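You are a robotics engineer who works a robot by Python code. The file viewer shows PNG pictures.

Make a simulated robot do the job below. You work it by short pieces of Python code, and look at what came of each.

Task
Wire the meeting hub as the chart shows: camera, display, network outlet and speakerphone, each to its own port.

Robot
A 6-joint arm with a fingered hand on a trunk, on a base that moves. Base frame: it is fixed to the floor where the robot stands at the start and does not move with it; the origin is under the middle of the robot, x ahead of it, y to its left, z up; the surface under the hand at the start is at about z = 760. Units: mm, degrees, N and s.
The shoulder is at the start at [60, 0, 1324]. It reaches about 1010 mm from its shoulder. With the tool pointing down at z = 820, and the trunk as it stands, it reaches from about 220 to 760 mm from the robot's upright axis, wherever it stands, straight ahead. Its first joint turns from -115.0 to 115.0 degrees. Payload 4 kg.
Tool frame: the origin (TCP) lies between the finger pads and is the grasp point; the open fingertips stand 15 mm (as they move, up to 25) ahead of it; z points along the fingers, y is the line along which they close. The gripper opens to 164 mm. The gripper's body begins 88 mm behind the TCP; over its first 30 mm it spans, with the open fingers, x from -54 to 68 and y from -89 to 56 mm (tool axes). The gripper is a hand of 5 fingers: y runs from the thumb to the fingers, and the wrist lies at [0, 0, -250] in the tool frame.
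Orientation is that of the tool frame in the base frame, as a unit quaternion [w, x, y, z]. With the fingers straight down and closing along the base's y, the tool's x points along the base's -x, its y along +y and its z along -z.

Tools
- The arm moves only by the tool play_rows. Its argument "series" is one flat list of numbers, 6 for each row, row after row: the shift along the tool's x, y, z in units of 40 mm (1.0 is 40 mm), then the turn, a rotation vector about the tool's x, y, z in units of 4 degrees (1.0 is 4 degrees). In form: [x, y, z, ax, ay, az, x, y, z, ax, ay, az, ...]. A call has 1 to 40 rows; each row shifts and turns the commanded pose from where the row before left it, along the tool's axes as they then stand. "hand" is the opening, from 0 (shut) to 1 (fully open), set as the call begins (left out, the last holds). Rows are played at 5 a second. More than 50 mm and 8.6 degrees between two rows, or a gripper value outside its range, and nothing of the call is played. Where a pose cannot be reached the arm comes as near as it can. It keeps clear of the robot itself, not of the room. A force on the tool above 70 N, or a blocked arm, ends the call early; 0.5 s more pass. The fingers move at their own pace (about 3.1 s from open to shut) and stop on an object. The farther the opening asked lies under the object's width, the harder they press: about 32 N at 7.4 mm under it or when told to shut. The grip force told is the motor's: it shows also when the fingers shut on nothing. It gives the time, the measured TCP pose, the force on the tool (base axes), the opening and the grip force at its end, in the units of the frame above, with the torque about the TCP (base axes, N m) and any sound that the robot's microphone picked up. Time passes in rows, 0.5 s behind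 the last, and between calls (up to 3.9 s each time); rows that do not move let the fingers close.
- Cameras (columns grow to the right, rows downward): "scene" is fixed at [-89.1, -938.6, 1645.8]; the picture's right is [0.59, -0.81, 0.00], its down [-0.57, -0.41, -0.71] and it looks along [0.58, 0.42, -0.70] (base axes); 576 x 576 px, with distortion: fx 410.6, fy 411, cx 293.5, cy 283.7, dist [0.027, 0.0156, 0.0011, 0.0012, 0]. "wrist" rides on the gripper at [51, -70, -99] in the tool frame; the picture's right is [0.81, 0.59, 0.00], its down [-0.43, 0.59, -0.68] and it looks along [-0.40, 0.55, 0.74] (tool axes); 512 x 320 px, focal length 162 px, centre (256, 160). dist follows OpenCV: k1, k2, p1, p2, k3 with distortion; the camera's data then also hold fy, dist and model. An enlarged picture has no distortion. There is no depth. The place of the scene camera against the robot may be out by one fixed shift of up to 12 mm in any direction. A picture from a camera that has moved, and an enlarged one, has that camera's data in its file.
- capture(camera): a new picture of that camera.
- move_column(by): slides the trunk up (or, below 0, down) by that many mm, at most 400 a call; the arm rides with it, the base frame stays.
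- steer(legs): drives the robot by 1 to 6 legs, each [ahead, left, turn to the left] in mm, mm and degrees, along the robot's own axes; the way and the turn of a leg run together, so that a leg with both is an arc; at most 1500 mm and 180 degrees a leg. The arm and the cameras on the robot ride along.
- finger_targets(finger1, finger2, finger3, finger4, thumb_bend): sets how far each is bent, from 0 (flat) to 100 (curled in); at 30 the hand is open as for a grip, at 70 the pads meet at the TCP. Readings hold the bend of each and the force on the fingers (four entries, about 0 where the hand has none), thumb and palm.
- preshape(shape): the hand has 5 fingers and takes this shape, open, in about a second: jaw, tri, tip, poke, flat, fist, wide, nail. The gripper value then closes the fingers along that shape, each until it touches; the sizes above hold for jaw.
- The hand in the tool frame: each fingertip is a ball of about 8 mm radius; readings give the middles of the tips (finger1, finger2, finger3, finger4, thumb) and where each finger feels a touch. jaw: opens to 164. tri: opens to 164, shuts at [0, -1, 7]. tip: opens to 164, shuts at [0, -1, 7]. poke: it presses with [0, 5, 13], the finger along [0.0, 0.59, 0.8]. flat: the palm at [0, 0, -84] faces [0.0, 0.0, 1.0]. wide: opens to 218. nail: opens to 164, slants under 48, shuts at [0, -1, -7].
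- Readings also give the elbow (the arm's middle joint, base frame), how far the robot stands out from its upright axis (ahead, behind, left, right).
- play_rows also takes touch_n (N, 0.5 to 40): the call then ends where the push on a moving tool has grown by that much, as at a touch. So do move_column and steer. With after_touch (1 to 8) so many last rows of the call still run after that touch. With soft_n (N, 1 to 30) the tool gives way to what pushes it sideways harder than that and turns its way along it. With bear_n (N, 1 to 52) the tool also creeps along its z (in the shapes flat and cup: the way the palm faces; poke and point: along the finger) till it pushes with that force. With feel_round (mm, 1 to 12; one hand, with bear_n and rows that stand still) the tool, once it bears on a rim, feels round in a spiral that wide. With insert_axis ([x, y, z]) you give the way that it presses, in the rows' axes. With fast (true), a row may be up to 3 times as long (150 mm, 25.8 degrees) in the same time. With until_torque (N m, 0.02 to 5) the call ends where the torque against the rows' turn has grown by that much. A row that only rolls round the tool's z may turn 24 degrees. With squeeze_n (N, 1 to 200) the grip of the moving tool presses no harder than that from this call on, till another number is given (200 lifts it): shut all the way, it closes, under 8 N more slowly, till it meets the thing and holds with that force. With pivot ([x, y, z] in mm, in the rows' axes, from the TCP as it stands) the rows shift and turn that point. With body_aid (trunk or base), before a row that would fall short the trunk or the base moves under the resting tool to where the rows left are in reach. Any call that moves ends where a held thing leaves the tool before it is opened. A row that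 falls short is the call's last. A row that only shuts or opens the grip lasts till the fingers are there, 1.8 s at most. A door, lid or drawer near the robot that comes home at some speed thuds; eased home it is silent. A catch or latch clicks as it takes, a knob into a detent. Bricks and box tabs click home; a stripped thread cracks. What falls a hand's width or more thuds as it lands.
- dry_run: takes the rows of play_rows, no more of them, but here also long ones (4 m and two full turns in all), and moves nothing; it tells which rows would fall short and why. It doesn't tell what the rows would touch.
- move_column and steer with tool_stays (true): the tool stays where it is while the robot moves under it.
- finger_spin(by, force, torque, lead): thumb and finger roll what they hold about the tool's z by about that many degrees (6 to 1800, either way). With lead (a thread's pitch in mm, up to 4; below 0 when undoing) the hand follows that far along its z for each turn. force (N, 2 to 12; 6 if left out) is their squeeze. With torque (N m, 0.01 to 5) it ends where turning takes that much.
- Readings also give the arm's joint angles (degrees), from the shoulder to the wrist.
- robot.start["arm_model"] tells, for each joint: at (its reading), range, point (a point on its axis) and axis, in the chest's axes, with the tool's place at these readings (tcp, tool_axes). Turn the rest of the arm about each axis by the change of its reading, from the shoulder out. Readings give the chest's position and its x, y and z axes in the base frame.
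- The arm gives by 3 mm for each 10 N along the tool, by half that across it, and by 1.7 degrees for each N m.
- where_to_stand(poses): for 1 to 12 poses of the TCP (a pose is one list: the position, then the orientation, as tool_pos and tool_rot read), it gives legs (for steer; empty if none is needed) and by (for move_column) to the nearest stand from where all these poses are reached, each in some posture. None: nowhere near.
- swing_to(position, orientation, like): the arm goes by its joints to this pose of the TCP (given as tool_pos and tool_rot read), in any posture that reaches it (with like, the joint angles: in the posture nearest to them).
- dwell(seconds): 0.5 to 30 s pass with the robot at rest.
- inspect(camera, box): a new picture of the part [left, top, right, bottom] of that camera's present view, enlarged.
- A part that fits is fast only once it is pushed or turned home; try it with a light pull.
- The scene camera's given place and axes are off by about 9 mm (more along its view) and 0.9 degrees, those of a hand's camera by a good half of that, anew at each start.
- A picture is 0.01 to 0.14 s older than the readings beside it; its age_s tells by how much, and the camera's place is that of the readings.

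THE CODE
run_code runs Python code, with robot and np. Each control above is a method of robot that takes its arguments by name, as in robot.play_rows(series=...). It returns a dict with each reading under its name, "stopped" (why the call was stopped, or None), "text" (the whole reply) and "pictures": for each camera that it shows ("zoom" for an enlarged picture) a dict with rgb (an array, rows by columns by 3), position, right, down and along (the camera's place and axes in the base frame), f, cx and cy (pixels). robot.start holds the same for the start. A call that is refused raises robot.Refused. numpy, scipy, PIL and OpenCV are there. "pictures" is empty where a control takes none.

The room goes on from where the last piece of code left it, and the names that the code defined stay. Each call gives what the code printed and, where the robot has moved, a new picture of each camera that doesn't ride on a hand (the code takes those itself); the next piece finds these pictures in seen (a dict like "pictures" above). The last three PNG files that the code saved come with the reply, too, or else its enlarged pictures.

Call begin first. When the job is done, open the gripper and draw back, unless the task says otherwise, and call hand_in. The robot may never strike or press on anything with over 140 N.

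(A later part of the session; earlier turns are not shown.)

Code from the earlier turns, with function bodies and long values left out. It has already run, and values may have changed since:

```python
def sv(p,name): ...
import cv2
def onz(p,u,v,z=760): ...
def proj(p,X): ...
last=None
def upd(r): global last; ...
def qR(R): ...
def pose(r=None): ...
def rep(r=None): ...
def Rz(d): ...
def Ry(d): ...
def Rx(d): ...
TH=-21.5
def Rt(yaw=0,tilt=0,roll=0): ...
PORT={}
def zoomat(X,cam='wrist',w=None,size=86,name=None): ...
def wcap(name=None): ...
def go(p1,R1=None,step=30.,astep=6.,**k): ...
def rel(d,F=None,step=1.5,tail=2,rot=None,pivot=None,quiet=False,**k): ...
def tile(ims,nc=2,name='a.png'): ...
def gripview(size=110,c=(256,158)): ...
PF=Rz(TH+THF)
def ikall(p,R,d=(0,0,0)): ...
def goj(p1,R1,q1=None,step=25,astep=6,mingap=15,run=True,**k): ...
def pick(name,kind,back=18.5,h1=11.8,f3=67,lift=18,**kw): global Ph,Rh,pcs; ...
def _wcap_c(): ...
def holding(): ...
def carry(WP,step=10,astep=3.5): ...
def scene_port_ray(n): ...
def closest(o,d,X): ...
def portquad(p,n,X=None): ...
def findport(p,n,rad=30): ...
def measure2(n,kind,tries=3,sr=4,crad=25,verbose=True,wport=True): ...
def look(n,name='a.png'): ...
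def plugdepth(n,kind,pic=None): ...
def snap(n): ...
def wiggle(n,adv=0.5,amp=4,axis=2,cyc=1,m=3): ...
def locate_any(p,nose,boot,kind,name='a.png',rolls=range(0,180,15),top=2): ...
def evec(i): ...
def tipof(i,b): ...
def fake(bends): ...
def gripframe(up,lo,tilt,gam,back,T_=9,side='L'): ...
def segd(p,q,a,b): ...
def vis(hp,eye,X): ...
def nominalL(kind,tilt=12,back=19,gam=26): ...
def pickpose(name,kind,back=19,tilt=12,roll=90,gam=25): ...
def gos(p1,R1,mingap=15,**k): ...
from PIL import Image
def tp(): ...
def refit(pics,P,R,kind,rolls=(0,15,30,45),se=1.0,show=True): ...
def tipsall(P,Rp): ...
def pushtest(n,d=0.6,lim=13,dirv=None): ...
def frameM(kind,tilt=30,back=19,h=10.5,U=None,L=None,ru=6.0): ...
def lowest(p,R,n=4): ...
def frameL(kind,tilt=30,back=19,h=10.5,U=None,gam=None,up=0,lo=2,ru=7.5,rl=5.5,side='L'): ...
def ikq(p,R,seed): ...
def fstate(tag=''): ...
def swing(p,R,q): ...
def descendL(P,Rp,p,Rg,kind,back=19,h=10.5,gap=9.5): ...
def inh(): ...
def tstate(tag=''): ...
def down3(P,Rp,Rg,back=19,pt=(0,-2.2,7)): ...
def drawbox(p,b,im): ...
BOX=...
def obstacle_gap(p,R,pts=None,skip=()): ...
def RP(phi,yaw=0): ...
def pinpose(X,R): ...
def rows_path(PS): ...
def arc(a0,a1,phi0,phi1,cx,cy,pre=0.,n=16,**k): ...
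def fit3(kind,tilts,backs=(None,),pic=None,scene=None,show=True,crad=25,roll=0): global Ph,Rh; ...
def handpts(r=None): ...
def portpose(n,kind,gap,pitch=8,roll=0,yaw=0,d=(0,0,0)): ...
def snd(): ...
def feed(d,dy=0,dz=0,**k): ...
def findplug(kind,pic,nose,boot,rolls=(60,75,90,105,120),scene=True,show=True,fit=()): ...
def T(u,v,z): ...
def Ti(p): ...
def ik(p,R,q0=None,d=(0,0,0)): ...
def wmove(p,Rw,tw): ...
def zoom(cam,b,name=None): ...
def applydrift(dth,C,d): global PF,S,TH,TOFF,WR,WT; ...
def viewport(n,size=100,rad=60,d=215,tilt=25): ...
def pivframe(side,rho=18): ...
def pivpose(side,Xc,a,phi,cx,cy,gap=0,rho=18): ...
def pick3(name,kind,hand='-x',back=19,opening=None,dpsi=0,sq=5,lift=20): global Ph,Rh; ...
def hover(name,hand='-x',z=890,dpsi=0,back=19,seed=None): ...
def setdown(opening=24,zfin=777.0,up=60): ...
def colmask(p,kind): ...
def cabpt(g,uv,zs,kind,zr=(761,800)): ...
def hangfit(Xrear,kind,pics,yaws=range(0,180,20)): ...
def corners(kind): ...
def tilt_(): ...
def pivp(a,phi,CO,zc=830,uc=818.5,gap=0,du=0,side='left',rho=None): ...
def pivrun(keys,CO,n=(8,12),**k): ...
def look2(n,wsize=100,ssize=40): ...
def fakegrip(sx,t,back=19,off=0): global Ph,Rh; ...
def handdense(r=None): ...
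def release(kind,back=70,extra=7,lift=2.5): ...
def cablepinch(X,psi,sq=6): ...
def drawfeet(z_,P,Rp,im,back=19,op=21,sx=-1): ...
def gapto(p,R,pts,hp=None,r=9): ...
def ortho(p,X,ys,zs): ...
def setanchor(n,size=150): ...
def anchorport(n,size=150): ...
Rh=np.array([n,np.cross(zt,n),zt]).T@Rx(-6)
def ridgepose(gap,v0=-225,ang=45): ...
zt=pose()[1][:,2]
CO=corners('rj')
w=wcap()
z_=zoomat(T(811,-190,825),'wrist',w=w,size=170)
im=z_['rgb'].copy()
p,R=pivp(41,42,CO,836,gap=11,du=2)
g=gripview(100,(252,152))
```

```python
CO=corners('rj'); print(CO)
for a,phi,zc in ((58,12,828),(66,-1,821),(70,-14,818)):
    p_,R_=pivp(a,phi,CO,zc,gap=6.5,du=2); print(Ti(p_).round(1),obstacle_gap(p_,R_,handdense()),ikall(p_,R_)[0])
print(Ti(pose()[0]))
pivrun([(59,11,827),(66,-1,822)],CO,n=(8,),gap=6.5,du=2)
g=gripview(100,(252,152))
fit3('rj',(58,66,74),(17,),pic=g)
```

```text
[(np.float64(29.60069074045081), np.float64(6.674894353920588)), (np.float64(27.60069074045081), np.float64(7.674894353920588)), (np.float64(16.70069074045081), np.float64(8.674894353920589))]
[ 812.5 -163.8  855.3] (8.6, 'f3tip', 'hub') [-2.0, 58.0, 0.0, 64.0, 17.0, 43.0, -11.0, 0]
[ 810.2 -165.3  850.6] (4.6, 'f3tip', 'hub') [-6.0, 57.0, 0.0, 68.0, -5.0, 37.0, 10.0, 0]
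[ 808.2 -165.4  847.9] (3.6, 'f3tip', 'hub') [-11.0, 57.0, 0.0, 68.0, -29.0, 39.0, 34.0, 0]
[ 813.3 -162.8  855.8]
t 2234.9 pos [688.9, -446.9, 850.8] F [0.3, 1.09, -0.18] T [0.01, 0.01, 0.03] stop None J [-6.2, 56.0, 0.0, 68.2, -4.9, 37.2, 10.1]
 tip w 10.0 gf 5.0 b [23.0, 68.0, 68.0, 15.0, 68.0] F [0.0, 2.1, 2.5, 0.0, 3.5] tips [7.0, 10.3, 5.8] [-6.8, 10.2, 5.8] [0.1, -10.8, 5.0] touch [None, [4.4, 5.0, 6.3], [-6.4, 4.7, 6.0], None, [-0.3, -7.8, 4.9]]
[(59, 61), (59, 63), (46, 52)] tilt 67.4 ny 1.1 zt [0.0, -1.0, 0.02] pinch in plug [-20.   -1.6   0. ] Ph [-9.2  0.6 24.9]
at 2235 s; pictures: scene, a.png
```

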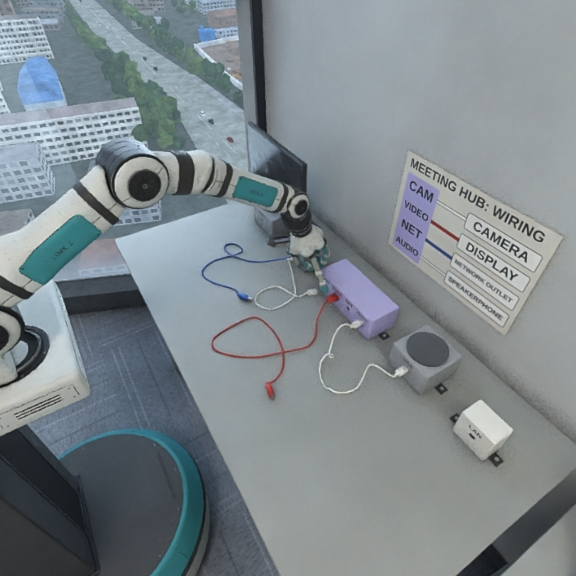

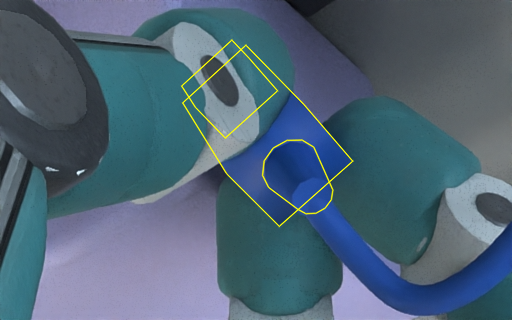

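```python
pivrun([(66,-1,822),(69,-14,819)],CO,n=(8,),gap=6.5,du=2)
rel([0,6,0],PF,step=2,tail=3,quiet=True)
g=gripview(100,(252,152))
fit3('rj',(76,84,92),(18,),pic=g); tstate()
```

```text
t 2237.5 pos [688.7, -446.5, 851.4] F [0.33, 0.84, 0.71] T [0.1, 0.0, 0.08] stop None J [-11.0, 56.9, 0.0, 68.8, -29.2, 38.9, 34.0]
 tip w 9.5 gf 5.1 b [23.0, 69.0, 68.0, 15.0, 68.0] F [1.1, 3.3, 3.3, 0.0, 4.4] tips [7.0, 10.3, 5.8] [-6.8, 10.2, 5.8] [0.1, -10.8, 5.0] touch [[102.9, -29.0, 8.1], [3.9, 6.3, 6.5], [-3.5, 6.1, 5.4], None, [0.1, -8.6, 5.5]]
[(59, 71), (55, 73), (26, 41)] tilt 78.7 ny 0.5 zt [-0.02, -1.0, 0.01] pinch in plug [-20.5  -1.5   0. ] Ph [-5.5  0.4 26.8]
 tip w 8.2 gf 5.1 b [22.0, 68.0, 68.0, 20.0, 68.0] F [0.6, 2.9, 2.8, 0.0, 3.7] tips [7.0, 10.3, 5.8] [-6.8, 10.2, 5.8] [0.1, -10.8, 5.0] touch [[99.7, -34.9, 7.5], [4.1, 5.2, 6.1], [-3.9, 6.1, 6.1], None, [0.5, -9.3, 5.8]]
at 2239 s; pictures: scene, a.png
```

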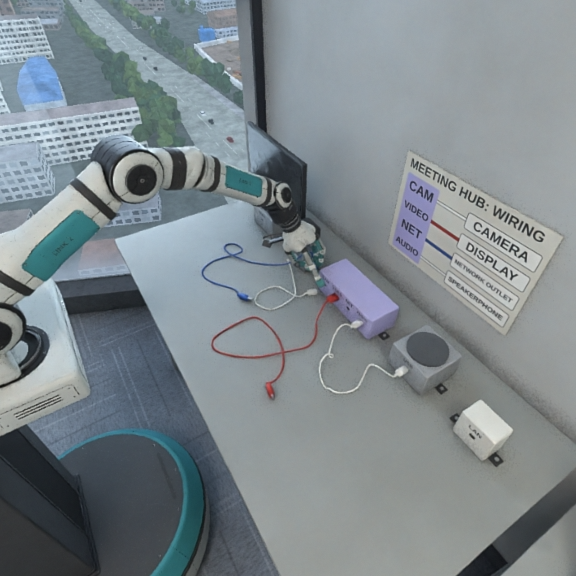

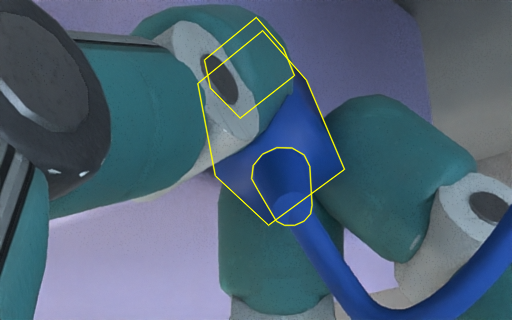

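```python
p,R=pivp(69,-14,CO,822,gap=12.5,du=2); go(p,R,step=1.5,quiet=True)
p,R=pivp(69,-14,CO,822,gap=3.8,du=2); print(obstacle_gap(p,R,handdense()))
go(p,R,step=1,touch_n=4,tail=3); tstate()
rel([0,7,0],PF,step=2,tail=3,quiet=True)
g=gripview(100,(252,152))
fit3('rj',(78,84,90),(20,),pic=g); tstate()
```

```text
(6.0, 'f3tip', 'hub')
t 2242.6 pos [687.0, -447.3, 852.1] F [0.43, 1.5, 0.05] T [0.03, -0.03, 0.01] stop None J [-10.8, 56.9, 0.0, 68.3, -27.9, 39.7, 32.9]
   err [0.2 1.  0.5] [ 0.4  0.3 -0.1]
 tip w 9.2 gf 4.8 b [23.0, 68.0, 68.0, 24.0, 68.0] F [0.0, 3.4, 3.2, 0.0, 4.4] tips [7.0, 10.3, 5.8] [-6.8, 10.2, 5.8] [0.1, -10.8, 5.0] touch [None, [3.3, 6.2, 5.9], [-4.4, 5.2, 6.4], None, [-0.3, -8.2, 5.8]]
[(58, 76), (55, 73), (36, 54)] tilt 80.7 ny -0.4 zt [-0.03, -1.0, -0.01] pinch in plug [-19.1  -1.4   0. ] Ph [-4.5  0.1 25.6]
 tip w 9.2 gf 4.8 b [23.0, 68.0, 68.0, 24.0, 68.0] F [0.0, 3.2, 3.3, 0.0, 4.2] tips [6.9, 10.1, 6.7] [-6.8, 10.2, 5.8] [0.1, -10.8, 5.0] touch [None, [4.3, 5.8, 5.8], [-4.6, 5.4, 6.2], None, [0.5, -7.2, 5.3]]
at 2244 s; pictures: scene, a.png
```

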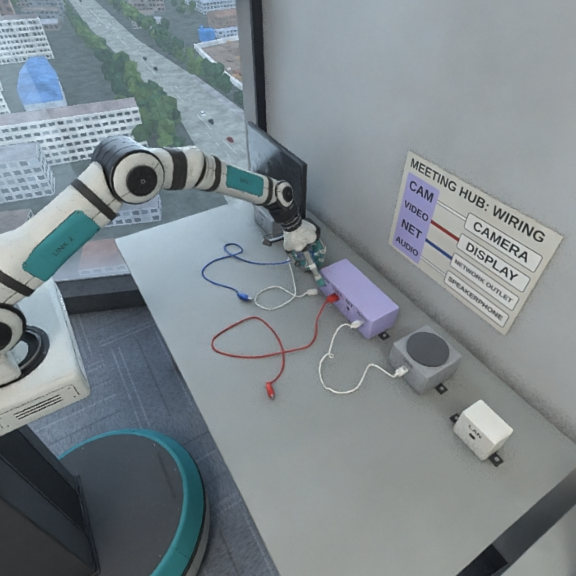

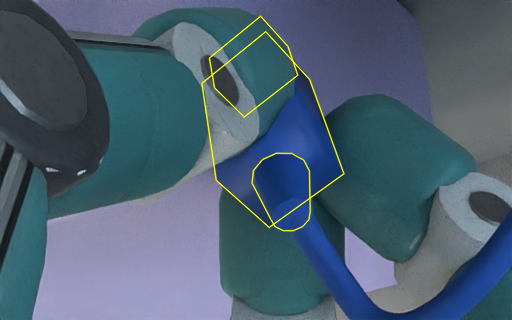

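```python
p,R=pivp(69,-14,CO,822,gap=1.0,du=2); print(obstacle_gap(p,R,handdense()))
go(p,R,step=1,touch_n=4,tail=3); tstate()
rel([0,7,2],PF,step=2,tail=0,quiet=True)
rel([-35,2,8],PF,step=5,tail=0,quiet=True)
p0,R0=pose(); p1=p0+PF@[-50,-25,-12]; print(obstacle_gap(p1,R0,handdense()))
gos(p1,R0,mingap=10,step=10,quiet=True,tail=2)
fit3('rj',(78,84,90),(20,),pic=gripview(100,(252,152))); im1=fit3.im
for sq in (8,12,16,20):
    upd(robot.play_rows(series=[0]*6*4,hand=0,squeeze_n=sq)); tstate()
fit3('rj',(78,84,90),(20,),pic=gripview(100,(252,152))); tile([im1,fit3.im],2,'a.png')
```

```text
(4.4, 'f3tip', 'hub')
t 2247.3 pos [685.1, -452.4, 849.7] F [0.59, 1.23, -0.08] T [0.04, 0.0, -0.05] stop None J [-10.5, 56.5, 0.0, 69.3, -28.8, 38.9, 33.6]
   err [-0.7 -1.4 -1.9] [-0.   0.  -0.1]
 tip w 9.3 gf 4.3 b [23.0, 68.0, 68.0, 24.0, 68.0] F [0.1, 3.4, 3.2, 0.0, 4.3] tips [6.9, 10.1, 6.7] [-6.8, 10.2, 5.8] [0.1, -10.8, 5.0] touch [None, [3.8, 6.1, 6.6], [-4.1, 6.3, 5.4], None, [0.3, -8.1, 6.2]]
(44.9, 'f1tip', 'table')
[(55, 74), (30, 44), (22, 37)] tilt 87.1 ny 1.3 zt [-0.02, -1.0, 0.02] pinch in plug [-17.9  -1.7  -0. ] Ph [-2.6  0.6 24.8]
 tip w 8.8 gf 7.8 b [27.0, 68.0, 69.0, 27.0, 68.0] F [0.0, 4.7, 5.1, 0.0, 6.6] tips [6.1, 9.9, 5.4] [-6.8, 10.2, 5.8] [0.1, -10.8, 5.0] touch [None, [3.7, 5.9, 6.1], [-5.3, 6.4, 5.7], None, [0.4, -8.1, 5.6]]
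 tip w 8.9 gf 12.1 b [27.0, 69.0, 69.0, 27.0, 68.0] F [0.0, 7.2, 7.5, 0.0, 10.4] tips [6.1, 9.9, 5.4] [-6.8, 10.2, 5.8] [0.2, -9.8, 6.3] touch [None, [4.1, 5.7, 6.0], [-4.6, 6.4, 6.3], None, [0.1, -8.3, 6.5]]
 tip w 8.8 gf 16.5 b [27.0, 69.0, 69.0, 27.0, 68.0] F [0.0, 10.0, 10.2, 0.1, 14.5] tips [6.1, 9.9, 5.4] [-5.9, 10.5, 6.1] [0.1, -10.4, 4.8] touch [None, [4.4, 6.3, 6.2], [-4.5, 5.9, 6.8], None, [-0.1, -7.3, 5.0]]
 tip w 8.7 gf 19.6 b [27.0, 69.0, 69.0, 27.0, 68.0] F [0.0, 11.5, 12.4, 0.0, 17.3] tips [5.5, 8.4, 5.9] [-5.2, 9.1, 5.9] [0.1, -10.4, 4.8] touch [None, [3.7, 6.6, 6.0], [-5.2, 6.1, 6.0], None, [0.1, -7.1, 5.2]]
[(50, 70), (38, 60), (36, 47)] tilt 88.3 ny -0.5 zt [-0.0, -1.0, -0.01] pinch in plug [-15.4  -1.3  -0. ] Ph [-1.7 -0.5 22.3]
at 2256 s; pictures: scene, a.png
```

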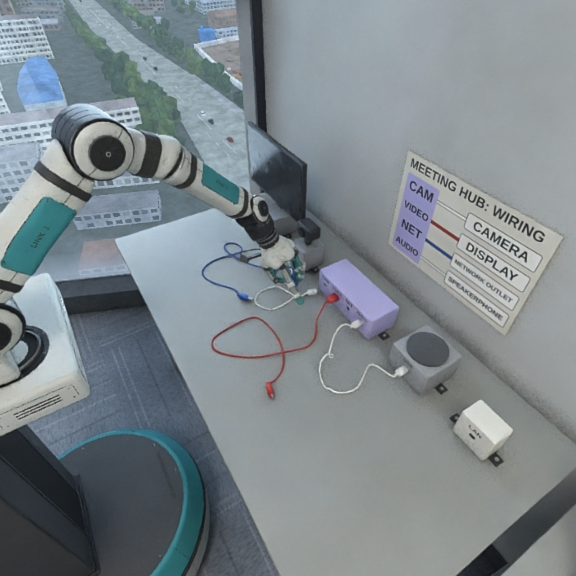

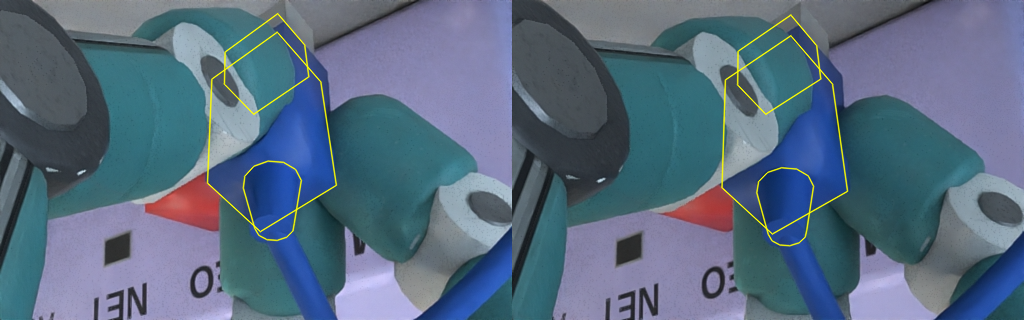

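```python
fit3('rj',(92,97,102),(18,21),pic=gripview(110,(256,146)))
if Rh[1,2]>0: Rh=Rh@Rx(180)
for gap,d in ((80,(0,0,70)),(14,(0,0,0)),(-12.9,(0,0,0))):
    p,R=portpose('NET','rj',gap,pitch=7.5,d=d)
    print(gap,Ti(p).round(),ikq(p,R,[10,70,0,90,160,66,10]),obstacle_gap(p,R,handdense()),obstacle_gap(p,R,handdense(),skip=('table',)),np.degrees(np.arcsin(-R[2,2])))
```

```text
[(64, 74), (60, 71), (48, 73), (48, 69)] tilt 91.8 ny -0.4 zt [-0.02, -1.0, -0.01] pinch in plug [-17.   -0.7  -0. ] Ph [-0.2 -0.4 24. ]
80 [ 694. -332.  880.] [ 15.2  51.7   0.  119.8 162.7  74.1   3.8] (76.3, 'palm90', 'table') (107.8, 'f2tip', 'hub') 7.869397792786804
14 [ 760. -332.  810.] [ 13.1  65.7   0.  101.8 164.5  70.    4.6] (6.3, 'palm90', 'table') (31.2, 'f1tip', 'hub') 7.869397792786804
-12.9 [ 787. -332.  810.] [ 12.4  67.1   0.   96.8 164.9  66.6   5.4] (4.3, 'f1tip', 'hub') (4.3, 'f1tip', 'hub') 7.869397792786804
at 2256 s; pictures: a.png
```

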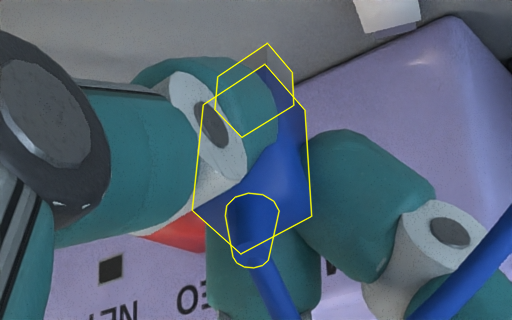

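```python
rel([-15,-70,70.],PF,step=12,tail=0,quiet=True)
upd(robot.steer(legs=[[0,70,0]])); print([l for l in last['text'].split('\n') if 'heading' in l or 'chest pos' in l])
p,R=portpose('NET','rj',80,pitch=7.5,d=(0,0,75))
q1=ikq(p,R,[20,55,0,110,155,70,5]); print(q1)
goj(p,R,q1=q1,run=False)
p_,R_=portpose('NET','rj',-12.9,pitch=7.5); print(ikq(p_,R_,q1))
```

```text
['robot x, y, heading: [-63.5, -149.3, -21.5]', 'chest position: [-61.4, -147.9, 1120.7]']
[ 24.3  52.    0.  116.  152.9  71.5   6.7]
goj to [ 24.  52.   0. 116. 153.  71.   7.] rows 35 gap (42.0, 'f4tip', 'table')
[ 20.1  68.4   0.   92.7 156.2  64.7   8.8]
at 2260 s; pictures: scene
```

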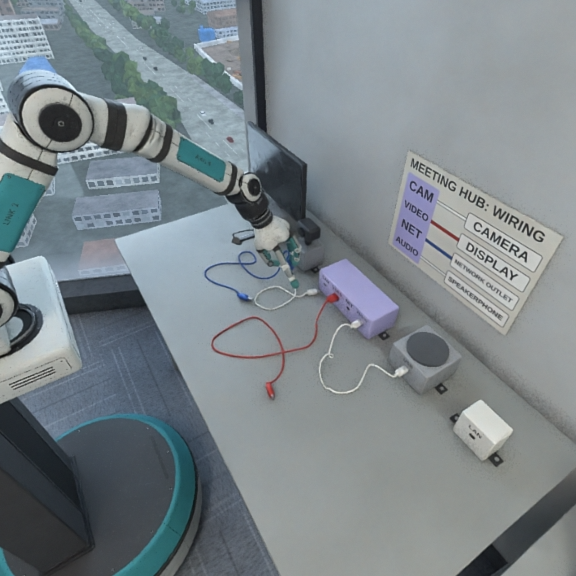

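```python
p0,R0=pose(); p1=T(670,-290,925)
for dv in (0,-200,-395): print(ikall(p1-Rz(TH)@np.array([0,dv,0.]),R0)[0])
p_,R_=portpose('NET','rj',-12.9,pitch=7.5); print([ikall(p_-Rz(TH)@np.array([0,dv,0.]),R_)[0] for dv in (-370,-395,-420)])
go(p1,R0,step=12,quiet=True)
r=robot.steer(legs=[[0,-400,0]],tool_stays=True); upd(r); rep(); print([l for l in last['text'].split('\n') if 'heading' in l or 'chest pos' in l]); tstate()
print(Ti(np.array(last['chest position'])))
```

```text
[7.0, 30.0, 0.0, 105.0, -28.0, 24.0, 19.0, 0]
[-15.0, 31.0, 0.0, 102.0, -36.0, 34.0, 45.0, 0]
[-32.0, 42.0, 0.0, 84.0, -33.0, 48.0, 56.0, 0]
[[-22.0, 69.0, 0.0, 91.0, -157.0, 64.0, -6.0, 0], [-25.0, 70.0, 0.0, 89.0, -154.0, 63.0, -8.0, 0], [-27.0, 70.0, 0.0, 87.0, -151.0, 62.0, -10.0, 0]]
t 2271.2 pos [511.5, -510.9, 925.0] F [0.5, -0.4, -0.7] T [-0.01, -0.03, 0.01] stop None J [-32.6, 41.9, 0.0, 83.9, -32.4, 47.9, 56.2]
['robot x, y, heading: [-215.0, -521.9, -21.7]', 'chest position: [-210.2, -520.0, 1120.8]']
 tip w 8.7 gf 20.6 b [27.0, 69.0, 69.0, 27.0, 68.0] F [0.0, 11.8, 12.7, 0.0, 17.4] tips [5.5, 8.4, 5.9] [-5.2, 9.1, 5.9] [0.1, -10.4, 4.8] touch [None, [3.5, 5.3, 5.0], [-4.3, 6.1, 6.2], None, [0.2, -8.7, 5.3]]
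[  -0.  -563.1 1120.8]
at 2271 s; pictures: scene
```

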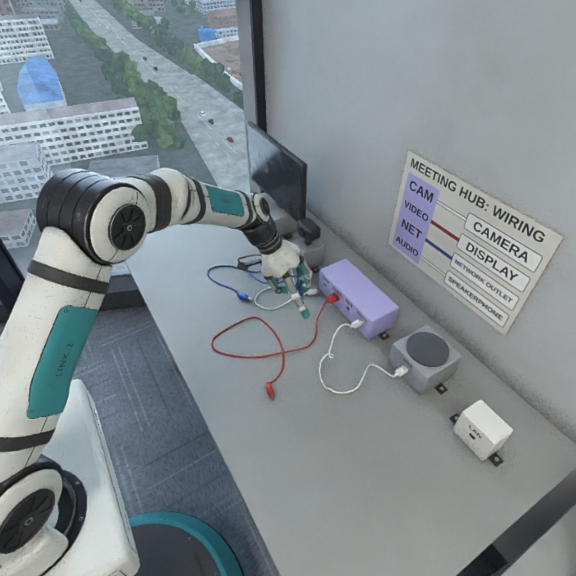

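```python
p,R=portpose('NET','rj',70,pitch=7.5,d=(0,0,65))
goj(p,R,q1=ikq(p,R,[-27,55,0,105,-150,68,-8])); tstate()
w=wcap(); sv(w,'b.png')
ims=[]
for n in ('NET',):
    c=proj(w,PORT[n]); g=gripview(110,(int(c[0]),int(c[1]))); uv,Q=findport(g,n,rad=45); im=g['rgb'].copy()
    cv2.polylines(im,[np.round((Q-.5)*16).astype(np.int32)],True,(255,0,0),1,cv2.LINE_AA,4); ims.append(im)
    print(PF.T@(onz(g,*uv,PORT[n][2])-PORT[n]))
Image.fromarray(ims[0]).save('a.png')
```

```text
goj to [ -29.   55.    0.  109. -150.   69.   -6.] rows 30 gap (63.7, 'f1tip', 'table')
t 2277.9 pos [528.5, -565.5, 874.9] F [0.13, 0.18, -0.04] T [0.02, -0.01, -0.03] stop None J [-29.4, 55.2, 0.0, 109.6, -150.0, 69.0, -6.1]
   err [-1.4 -2.5 -0.4]
 tip w 8.7 gf 20.1 b [27.0, 69.0, 69.0, 27.0, 68.0] F [0.0, 12.1, 13.1, 0.0, 17.4] tips [5.5, 8.4, 5.9] [-5.2, 9.1, 5.9] [0.1, -10.4, 4.8] touch [None, [3.8, 5.6, 6.6], [-5.3, 6.0, 6.4], None, [0.1, -7.4, 4.9]]
[-2.2  1.4  0. ]
at 2278 s; pictures: scene, b.png, a.png
```

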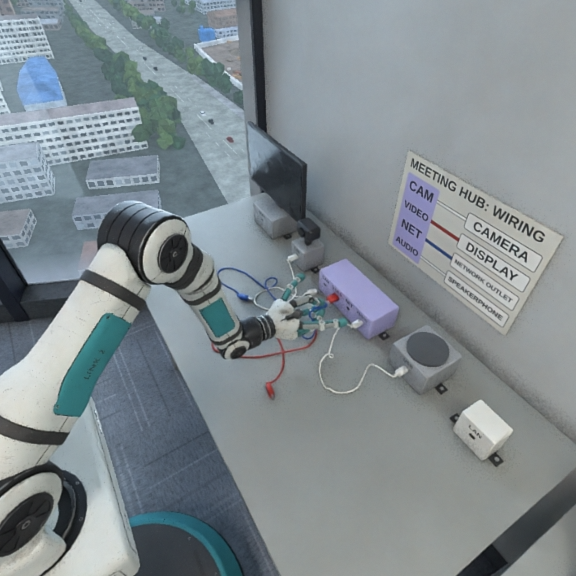

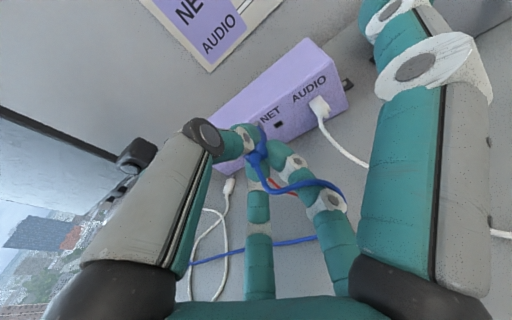

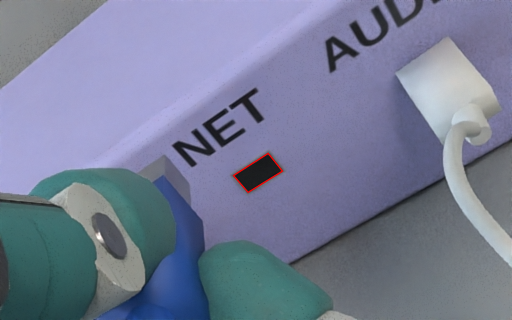

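```python
applydrift(0,PORT['NET'].copy(),PF@np.array([-2,1.3,0.]))
p,R=portpose('NET','rj',38,pitch=7.5,d=(0,0,18)); gos(p,R,mingap=8,step=10,quiet=True,tail=3)
ga,Q=setanchor('NET')
p,R=portpose('NET','rj',12,pitch=7.5); gos(p,R,mingap=3,step=4,touch_n=5,tail=3)
off,ang,npt=measure3('NET','rj',tries=5,sr=3,crad=18)
```

```text
port seen at [ 0.  -2.2  1.8]
t 2282.2 pos [582.9, -581.5, 810.3] F [0.08, 0.2, -0.09] T [-0.02, -0.04, -0.03] stop None J [-26.4, 67.8, 0.0, 93.7, -153.0, 65.6, -7.0]
   err [0.5 1.1 0. ] [0.1 0.1 0.2]
fit (126, 105) ypr [ 1.3  9.8 -0.6] change [-0.8  2.2  1.4] touch in plug [array([-14.4,  -1.9,  -9.3]), array([-14.3,   5.3,  -8.8]), array([-16. ,   1.5,   4.7])] tool z in plug [100.   1.   3.] ff [0.1, 12.4, 13.2, 0.0, 17.3, 0.1]
anchor 0.99 [-0.  -0.8  0.8]
nose-port [-17.5  -0.3   4.2] resid [0.19, 0.19] | kin [-14.9  -0.1   3.1] | roll,pitch,yaw [-0.7  9.8  1.6]
at 2282 s; pictures: scene, a.png
```

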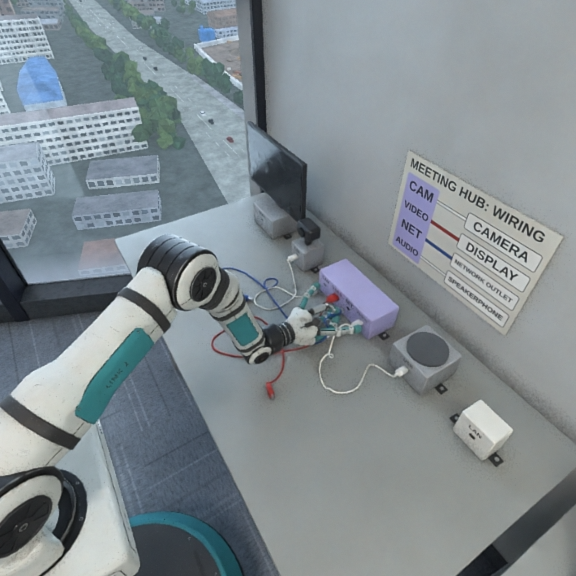

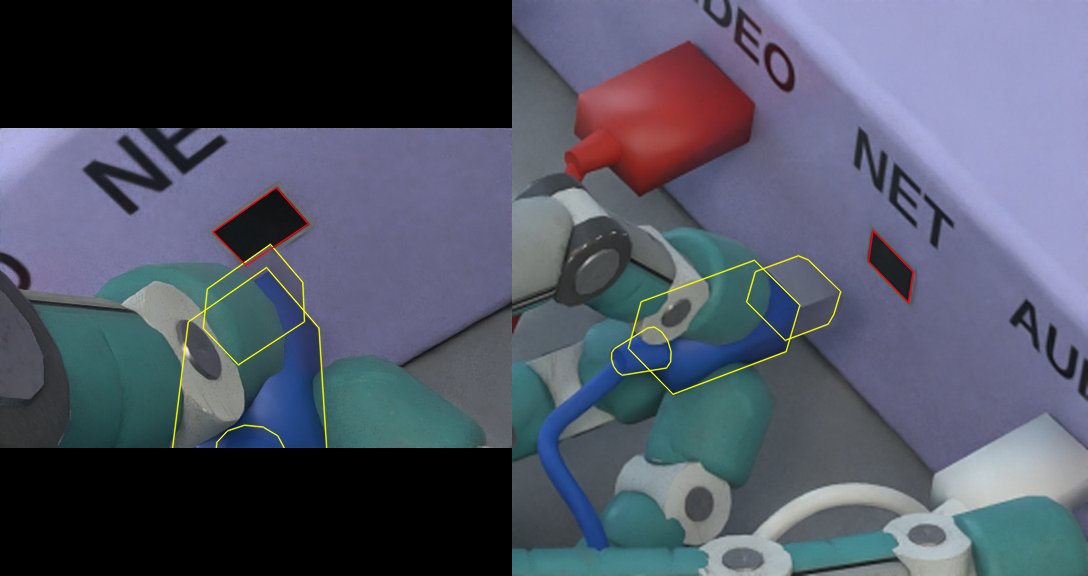

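```python
rel([10,0.2,-3],PF,rot=Rz(-1.5),pivot=npt,step=2,tail=3,touch_n=5)
off,ang,npt=measure3('NET','rj',tries=6,sr=4,crad=15)
print(obstacle_gap(*pose(),handdense()),np.degrees(np.arcsin(-pose()[1][2,2])))
```

```text
t 2284.2 pos [592.8, -584.9, 808.1] F [-0.2, 0.11, -0.46] T [0.03, 0.0, -0.02] stop None J [-26.6, 68.9, 0.0, 90.9, -150.6, 64.2, -8.7]
fit (121, 103) ypr [-2.2  7.4 -0.9] change [ 0.1 -2.5 -1.9] touch in plug [array([-12.7,  -3. ,  -8.8]), array([-12.8,   6. ,  -8.9]), array([-14.3,   1.3,   5.1])] tool z in plug [100.   4.  -1.] ff [0.0, 12.3, 13.1, 0.0, 17.3, 0.0]
anchor 0.98 [0.  0.  0.5]
nose-port [-5.1  0.6 -0.2] resid [0.13, 0.13] | kin [-7.7 -0.5  2. ] | roll,pitch,yaw [-0.8  7.4 -1.9]
(4.7, 'palm90', 'table') 8.195011990441879
at 2284 s; pictures: scene, a.png
```

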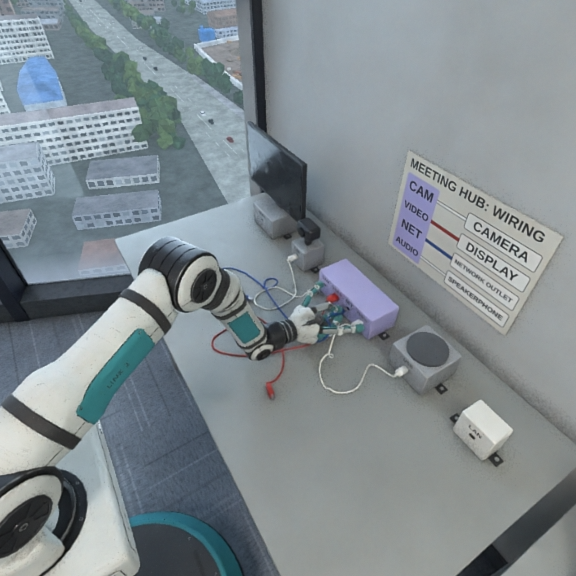

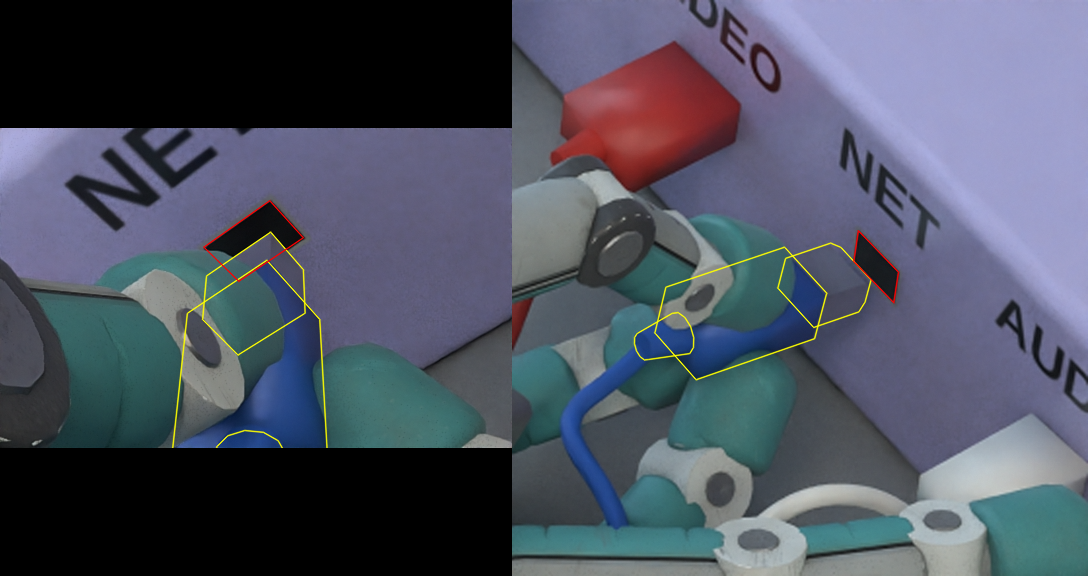

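```python
rel([2,-0.4,0],PF,rot=PF@Ry(-1.2)@Rz(0.7)@PF.T,pivot=npt,step=1,tail=3)
feed.p0=pose()[0]
for i in range(10):
    F=feed(1)
    if np.linalg.norm(F)>5 or snd(): break
look2('NET'); tstate()
```

```text
t 2285.5 pos [594.3, -585.7, 806.0] F [-0.26, 0.12, 0.18] T [0.03, 0.04, 0.0] stop None J [-26.3, 70.0, 0.0, 90.1, -151.8, 65.8, -7.9]
pos [1.  0.1 2.1] F [-0.2 -0.1  0.1] Tq [0.0, 0.02, 0.03] ff [0.1, 12.4, 13.2, 0.0, 17.4, 0.0] th [0.1, -10.4, 4.8] []
pos [ 0.8 -1.1  1.3] F [-0.1  0.1  0.3] Tq [-0.03, 0.02, -0.03] ff [0.1, 12.2, 13.2, 0.2, 17.3, 0.1] th [0.1, -10.4, 4.8] []
pos [ 1.2 -1.1  0.4] F [-0.1  0.2  0.1] Tq [-0.01, 0.03, 0.0] ff [0.0, 12.3, 13.2, 0.0, 17.3, 0.0] th [0.1, -10.4, 4.8] []
pos [ 3.9 -0.2  0.9] F [-0.1 -0.1  0.5] Tq [-0.01, 0.04, -0.01] ff [0.1, 12.3, 13.2, 0.0, 17.4, 0.0] th [0.1, -10.4, 4.8] []
pos [ 3.9 -0.2  0.9] F [-0.1 -0.3  0. ] Tq [0.0, 0.08, 0.0] ff [0.0, 12.3, 13.3, 0.0, 17.2, 0.1] th [0.1, -10.4, 4.8] []
pos [4.9 0.8 0.2] F [ 0.1 -0.2  0.4] Tq [0.01, 0.01, 0.01] ff [0.0, 12.4, 13.2, 0.1, 17.4, 0.0] th [0.1, -10.4, 4.8] []
pos [ 5.1 -0.7  0.7] F [-0.5  0.3  0.8] Tq [0.02, 0.04, -0.01] ff [0.0, 12.2, 13.1, 0.0, 17.9, 0.0] th [0.1, -10.4, 4.8] []
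pos [ 7.4 -1.   0.7] F [-1.7  0.8  1. ] Tq [0.01, 0.04, -0.01] ff [0.0, 12.2, 13.2, 0.0, 18.1, 0.1] th [0.1, -10.4, 4.8] []
pos [ 7.6 -0.3 -0.3] F [-2.4  0.2  1.6] Tq [0.01, 0.01, 0.01] ff [0.0, 12.5, 13.2, 0.0, 18.5, 0.1] th [0.1, -10.4, 4.8] []
pos [ 7.5 -1.3 -0.3] F [-3.6 -0.2  1.8] Tq [-0.01, 0.01, -0.05] ff [0.0, 12.6, 13.4, 0.1, 18.8, 0.1] th [0.2, -8.9, 5.3] []
 tip w 9.2 gf 19.9 b [27.0, 69.0, 69.0, 27.0, 68.0] F [0.0, 12.6, 13.4, 0.1, 18.8] tips [5.5, 8.4, 5.9] [-5.2, 9.1, 5.9] [0.2, -8.9, 5.3] touch [None, [3.7, 6.4, 6.3], [-3.6, 5.6, 5.1], None, [-0.6, -8.0, 5.6]]
at 2301 s; pictures: scene, a.png
```

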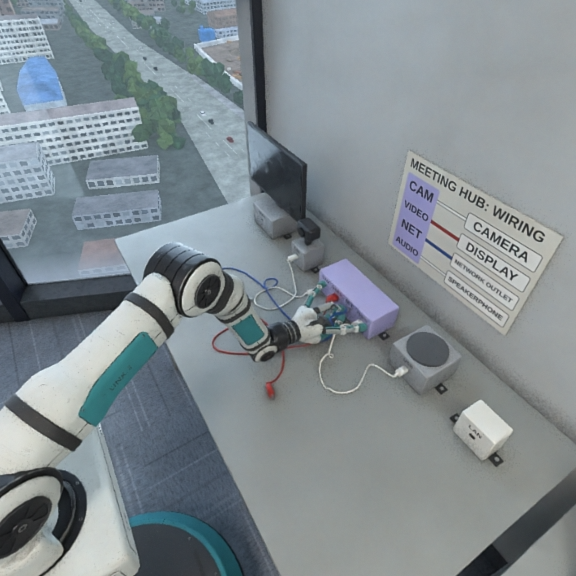

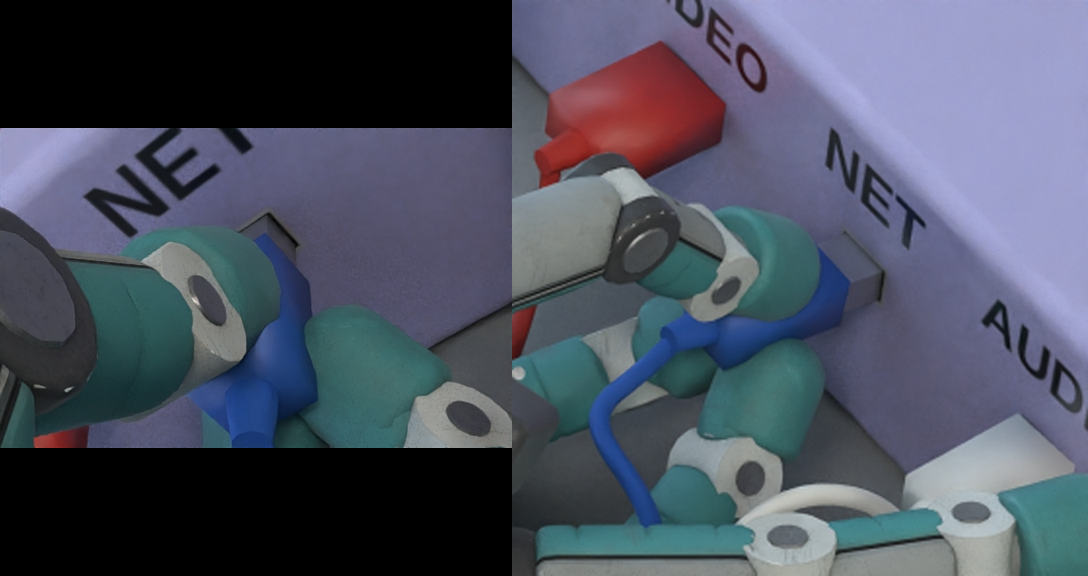

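```python
for i in range(12):
    F=feed(1)
    if np.linalg.norm(F)>15 or snd(): break
look2('NET'); tstate()
```

```text
pos [ 8.5 -0.9  0.9] F [-5. -0.  2.] Tq [-0.02, 0.02, -0.01] ff [0.1, 12.9, 13.7, 0.0, 19.4, 0.0] th [0.2, -8.9, 5.3] []
pos [ 9.1 -0.9  1. ] F [-6.   0.1  1.2] Tq [0.0, 0.02, -0.01] ff [0.0, 13.5, 14.2, 0.0, 19.2, 0.0] th [0.2, -8.9, 5.3] []
pos [ 9.7 -0.5  0.5] F [-5.  -0.4  1.6] Tq [-0.0, 0.06, -0.04] ff [0.0, 13.1, 14.0, 0.0, 19.4, 0.1] th [0.2, -8.9, 5.3] []
pos [10.6 -1.3 -0.6] F [-5.   0.4  2.3] Tq [-0.01, 0.03, -0.02] ff [0.0, 12.9, 13.9, 0.0, 19.4, 0.0] th [0.2, -8.9, 5.3] []
pos [11.  -0.9 -0.9] F [-7.  -0.8  2.1] Tq [-0.01, 0.06, 0.03] ff [0.0, 13.9, 14.4, 0.0, 20.6, 0.0] th [0.2, -8.9, 5.3] []
pos [12.6  0.7  0.3] F [-7.7 -0.8  2.7] Tq [-0.01, 0.08, 0.02] ff [0.0, 14.1, 14.6, 0.1, 21.0, 0.0] th [0.2, -8.9, 5.3] []
pos [12.9  0.8  0.4] F [-9.3 -0.1  1.6] Tq [-0.05, 0.1, 0.01] ff [0.0, 14.7, 15.2, 0.1, 20.9, 0.0] th [0.2, -8.9, 5.3] []
pos [12.9  0.8  0.4] F [-9.1 -0.3  1.9] Tq [-0.05, 0.04, -0.02] ff [0.1, 14.7, 15.1, 0.0, 21.1, 0.1] th [0.2, -8.9, 5.3] []
pos [13.8  1.  -0.5] F [-10.5   0.3   1.9] Tq [-0.02, 0.08, -0.03] ff [0.0, 14.9, 15.6, 0.1, 21.4, 0.1] th [0.2, -8.9, 5.3] []
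pos [14.  -1.2 -0.5] F [-10.7   0.4   2.2] Tq [-0.04, 0.12, -0.05] ff [0.0, 15.0, 15.8, 0.0, 21.7, 0.0] th [0.2, -8.9, 5.3] []
pos [14.6  1.4 -0.1] F [-13.3   0.1   1.8] Tq [0.02, 0.06, -0.01] ff [0.1, 15.5, 16.2, 0.1, 22.1, 0.1] th [0.2, -8.9, 5.3] []
pos [15.6  0.5 -1.4] F [-10.4  -0.1   3.7] Tq [0.03, 0.16, -0.02] ff [0.0, 15.0, 15.6, 0.0, 22.2, 0.0] th [0.2, -8.9, 5.3] []
 tip w 9.3 gf 20.0 b [27.0, 69.0, 69.0, 27.0, 68.0] F [0.0, 15.0, 15.6, 0.0, 22.2] tips [6.1, 9.3, 6.9] [-7.0, 9.7, 6.8] [0.2, -8.9, 5.3] touch [None, [3.8, 5.8, 4.8], [-3.4, 5.5, 5.3], None, [0.2, -8.4, 4.8]]
at 2319 s; pictures: scene, a.png
```

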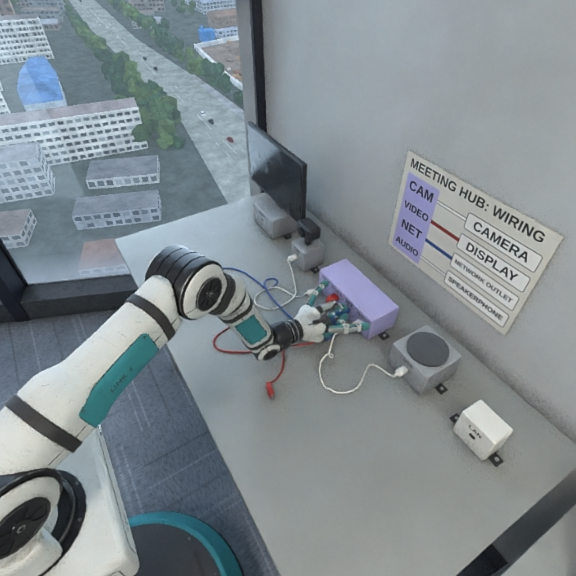

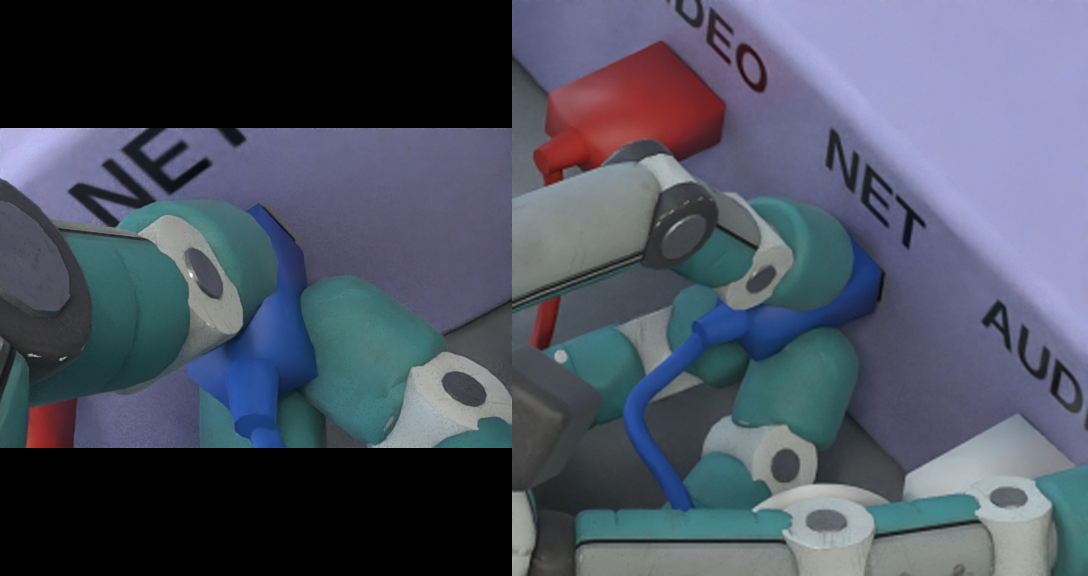

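```python
for i in range(6):
    F=feed(1,0,0.15)
    if np.linalg.norm(F)>17 or snd(): break
look2('NET'); tstate()
```

```text
pos [15.7  0.6 -1.2] F [-10.   -0.3   2.1] Tq [-0.01, 0.14, 0.03] ff [0.1, 15.2, 15.6, 0.0, 21.8, 0.0] th [0.2, -8.9, 5.3] ['heard: snap']
 tip w 9.3 gf 19.5 b [27.0, 69.0, 69.0, 27.0, 68.0] F [0.1, 15.2, 15.6, 0.0, 21.8] tips [6.1, 9.3, 6.9] [-7.0, 9.7, 6.8] [0.2, -8.9, 5.3] touch [None, [4.4, 6.4, 4.3], [-4.1, 6.0, 5.3], None, [0.4, -8.0, 5.7]]
at 2320 s; pictures: scene, a.png
```

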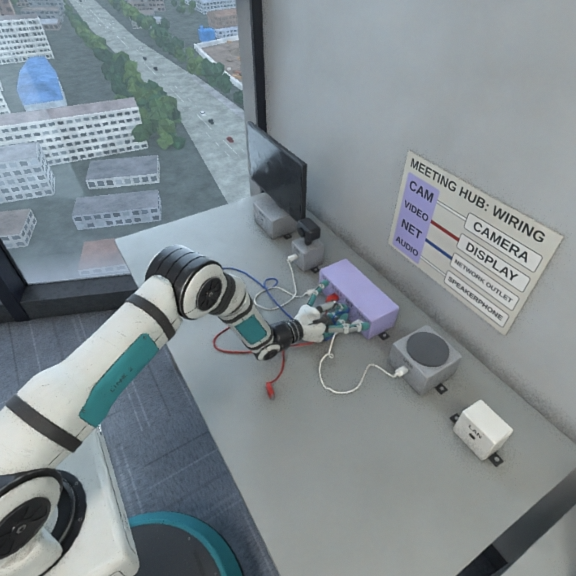

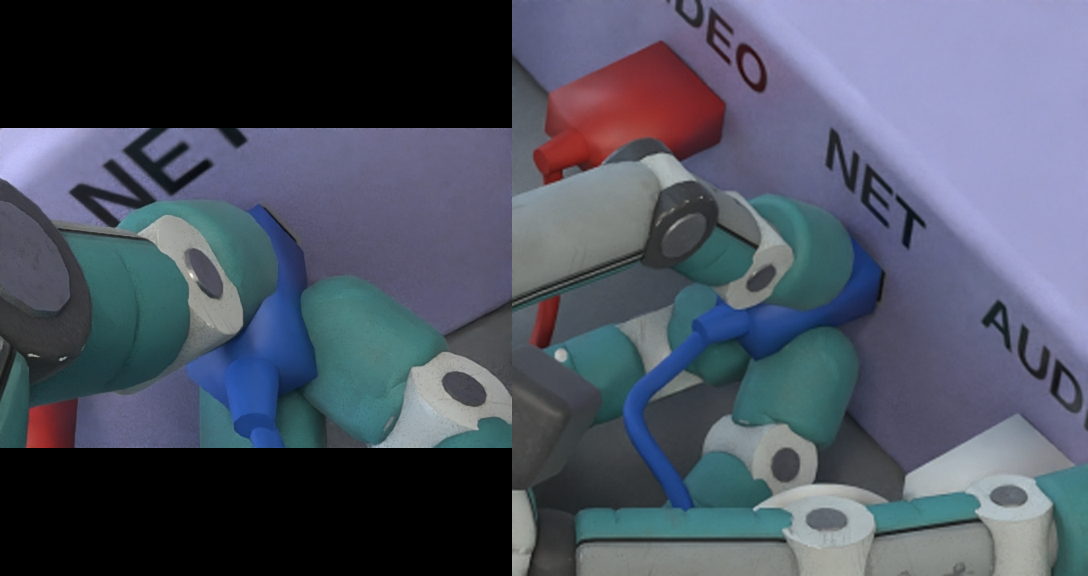

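```python
for i in range(4):
    F=feed(1,0,0.1)
    if np.linalg.norm(F)>16: break
s1=zoomat(PORT['NET']-PF[:,0]*12,'scene',size=30)
F=feed(-4,0,0.3); F=feed(-2,0,0)
for i in range(7):
    if F[0]>2.5: break
    F=feed(-1,0,0)
s2=zoomat(PORT['NET']-PF[:,0]*12,'scene',size=30); tile([s1['rgb'],s2['rgb']],2,'a.png')
feed(F[0]/2.5,F[1]/2.5,F[2]/2.5)
```

```text
pos [18.4  0.  -0.8] F [-10.2   0.7   2.1] Tq [-0.04, 0.13, -0.01] ff [0.0, 15.2, 15.9, 0.1, 21.7, 0.1] th [0.2, -8.9, 5.3] []
pos [17.8  0.2 -1.2] F [-11.4  -0.4   2.2] Tq [0.0, 0.1, 0.0] ff [0.1, 15.4, 16.0, 0.1, 22.1, 0.0] th [0.2, -8.9, 5.3] []
pos [18.2  0.  -1.2] F [-14.1  -0.3   1.6] Tq [-0.02, 0.03, -0.05] ff [0.0, 15.7, 16.6, 0.0, 22.0, 0.0] th [0.2, -8.9, 5.3] []
pos [18.3 -0.1 -1.4] F [-14.    0.1   2.6] Tq [0.01, 0.12, -0.07] ff [0.1, 15.6, 16.6, 0.0, 22.9, 0.0] th [0.2, -8.9, 5.3] []
pos [18.  -0.  -1.1] F [-7.2 -0.8 -0.5] Tq [0.01, 0.09, 0.02] ff [0.0, 15.4, 16.5, 0.0, 19.9, 0.0] th [0.2, -8.9, 5.3] []
pos [17.7 -0.1 -0.9] F [-4.  -0.2 -1.6] Tq [0.0, 0.1, -0.03] ff [0.0, 15.2, 16.0, 0.0, 18.7, 0.1] th [0.2, -8.9, 5.3] []
pos [17.  -1.4  0.8] F [-1.7  0.1 -4.2] Tq [-0.03, 0.08, 0.03] ff [0.0, 15.4, 16.6, 0.0, 17.1, 0.0] th [-0.5, -7.8, 5.1] []
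pos [17.  -1.4  1. ] F [-2.1 -0.6 -5.4] Tq [0.02, 0.06, 0.01] ff [0.0, 15.5, 16.7, 0.0, 16.9, 0.1] th [-0.5, -7.8, 5.1] []
pos [16.8 -1.1  0.9] F [-0.1 -1.5 -4. ] Tq [-0.04, 0.08, -0.01] ff [0.1, 15.0, 15.9, 0.1, 16.9, 0.0] th [-0.1, -8.8, 5.0] []
pos [16.6 -1.4  1.3] F [ 2.3 -0.1 -5.6] Tq [0.03, 0.08, 0.01] ff [0.0, 14.8, 16.0, 0.0, 15.5, 0.0] th [-0.4, -8.6, 5.2] []
pos [17.9  1.3 -0.1] F [ 4.2 -0.3 -5.4] Tq [0.01, 0.08, 0.05] ff [0.1, 14.3, 15.4, 0.0, 15.4, 0.0] th [0.3, -9.0, 4.9] []
pos [17.9  1.2 -0.6] F [ 2.3  0.6 -1.9] Tq [-0.01, 0.09, 0.0] ff [0.0, 13.4, 14.5, 0.0, 17.0, 0.0] th [0.3, -9.0, 4.9] []
at 2340 s; pictures: scene, a.png
```

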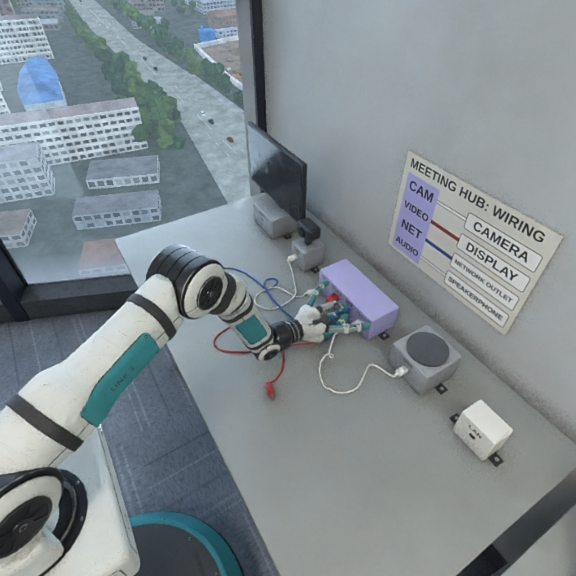

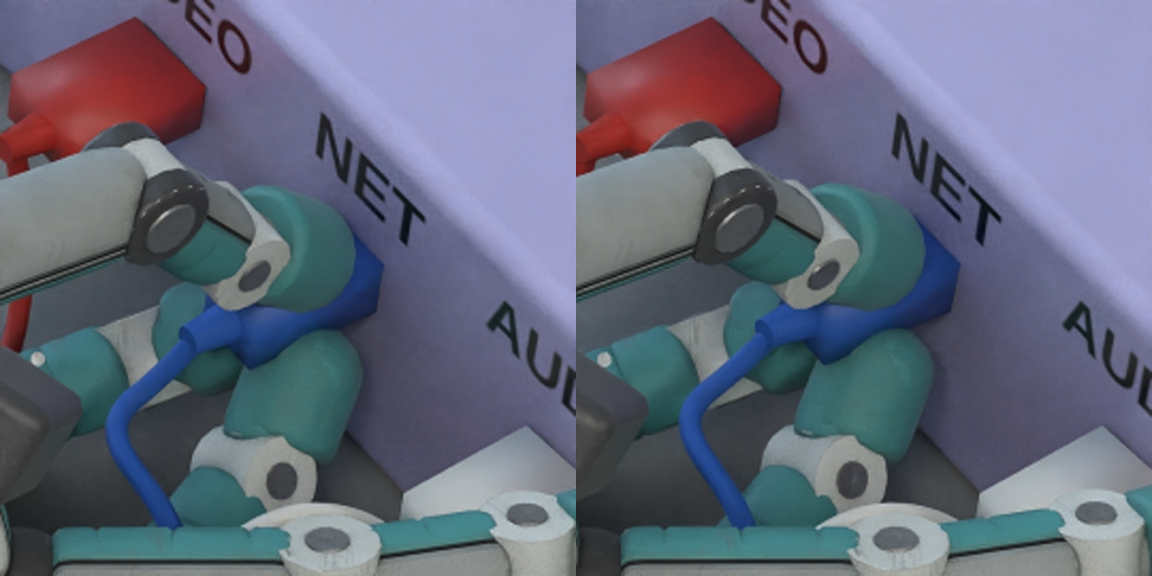

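```python
feed(0.8,0,-0.6)
release('rj',back=60,extra=7)
sv(wcap(),'b.png')
sv(zoomat(PORT['NET']-PF[:,0]*70,'scene',size=110),'a.png')
```

```text
pos [17.   0.3 -1.5] F [-0.3 -0.   3.2] Tq [-0.01, 0.11, 0.01] ff [0.0, 13.0, 13.9, 0.0, 19.3, 0.0] th [0.3, -9.0, 4.9] []
open tip w 19.7 gf 0.1 b [0.0, 65.0, 66.0, 0.0, 65.0] F [0.1, 0.0, 0.0, 0.0, 0.1] tips [10.0, 14.6, 6.7] [-10.4, 13.8, 5.9] [-0.6, -18.4, 5.8] touch [None, None, None, None, None]
[0.2, 0.5, 0.4] [0.02, 0.03, -0.01]
t 2346.8 pos [588.0, -584.6, 809.4] F [1.5, 0.1, 0.9] T [0.03, -0.05, -0.02] stop None J [-26.3, 67.8, 0.0, 92.3, -151.4, 63.2, -8.0]
t 2349.2 pos [558.9, -574.3, 821.9] F [2.7, -0.7, -1.4] T [-0.01, -0.02, -0.02] stop stopped in row 8: the force on the tool changed by as much as was asked; the commanded pose now lies on the row's line, as far along as the tool got J [-28.0, 64.1, 0.0, 99.4, -150.4, 66.7, -6.6]
at 2349 s; pictures: scene, b.png, a.png
```

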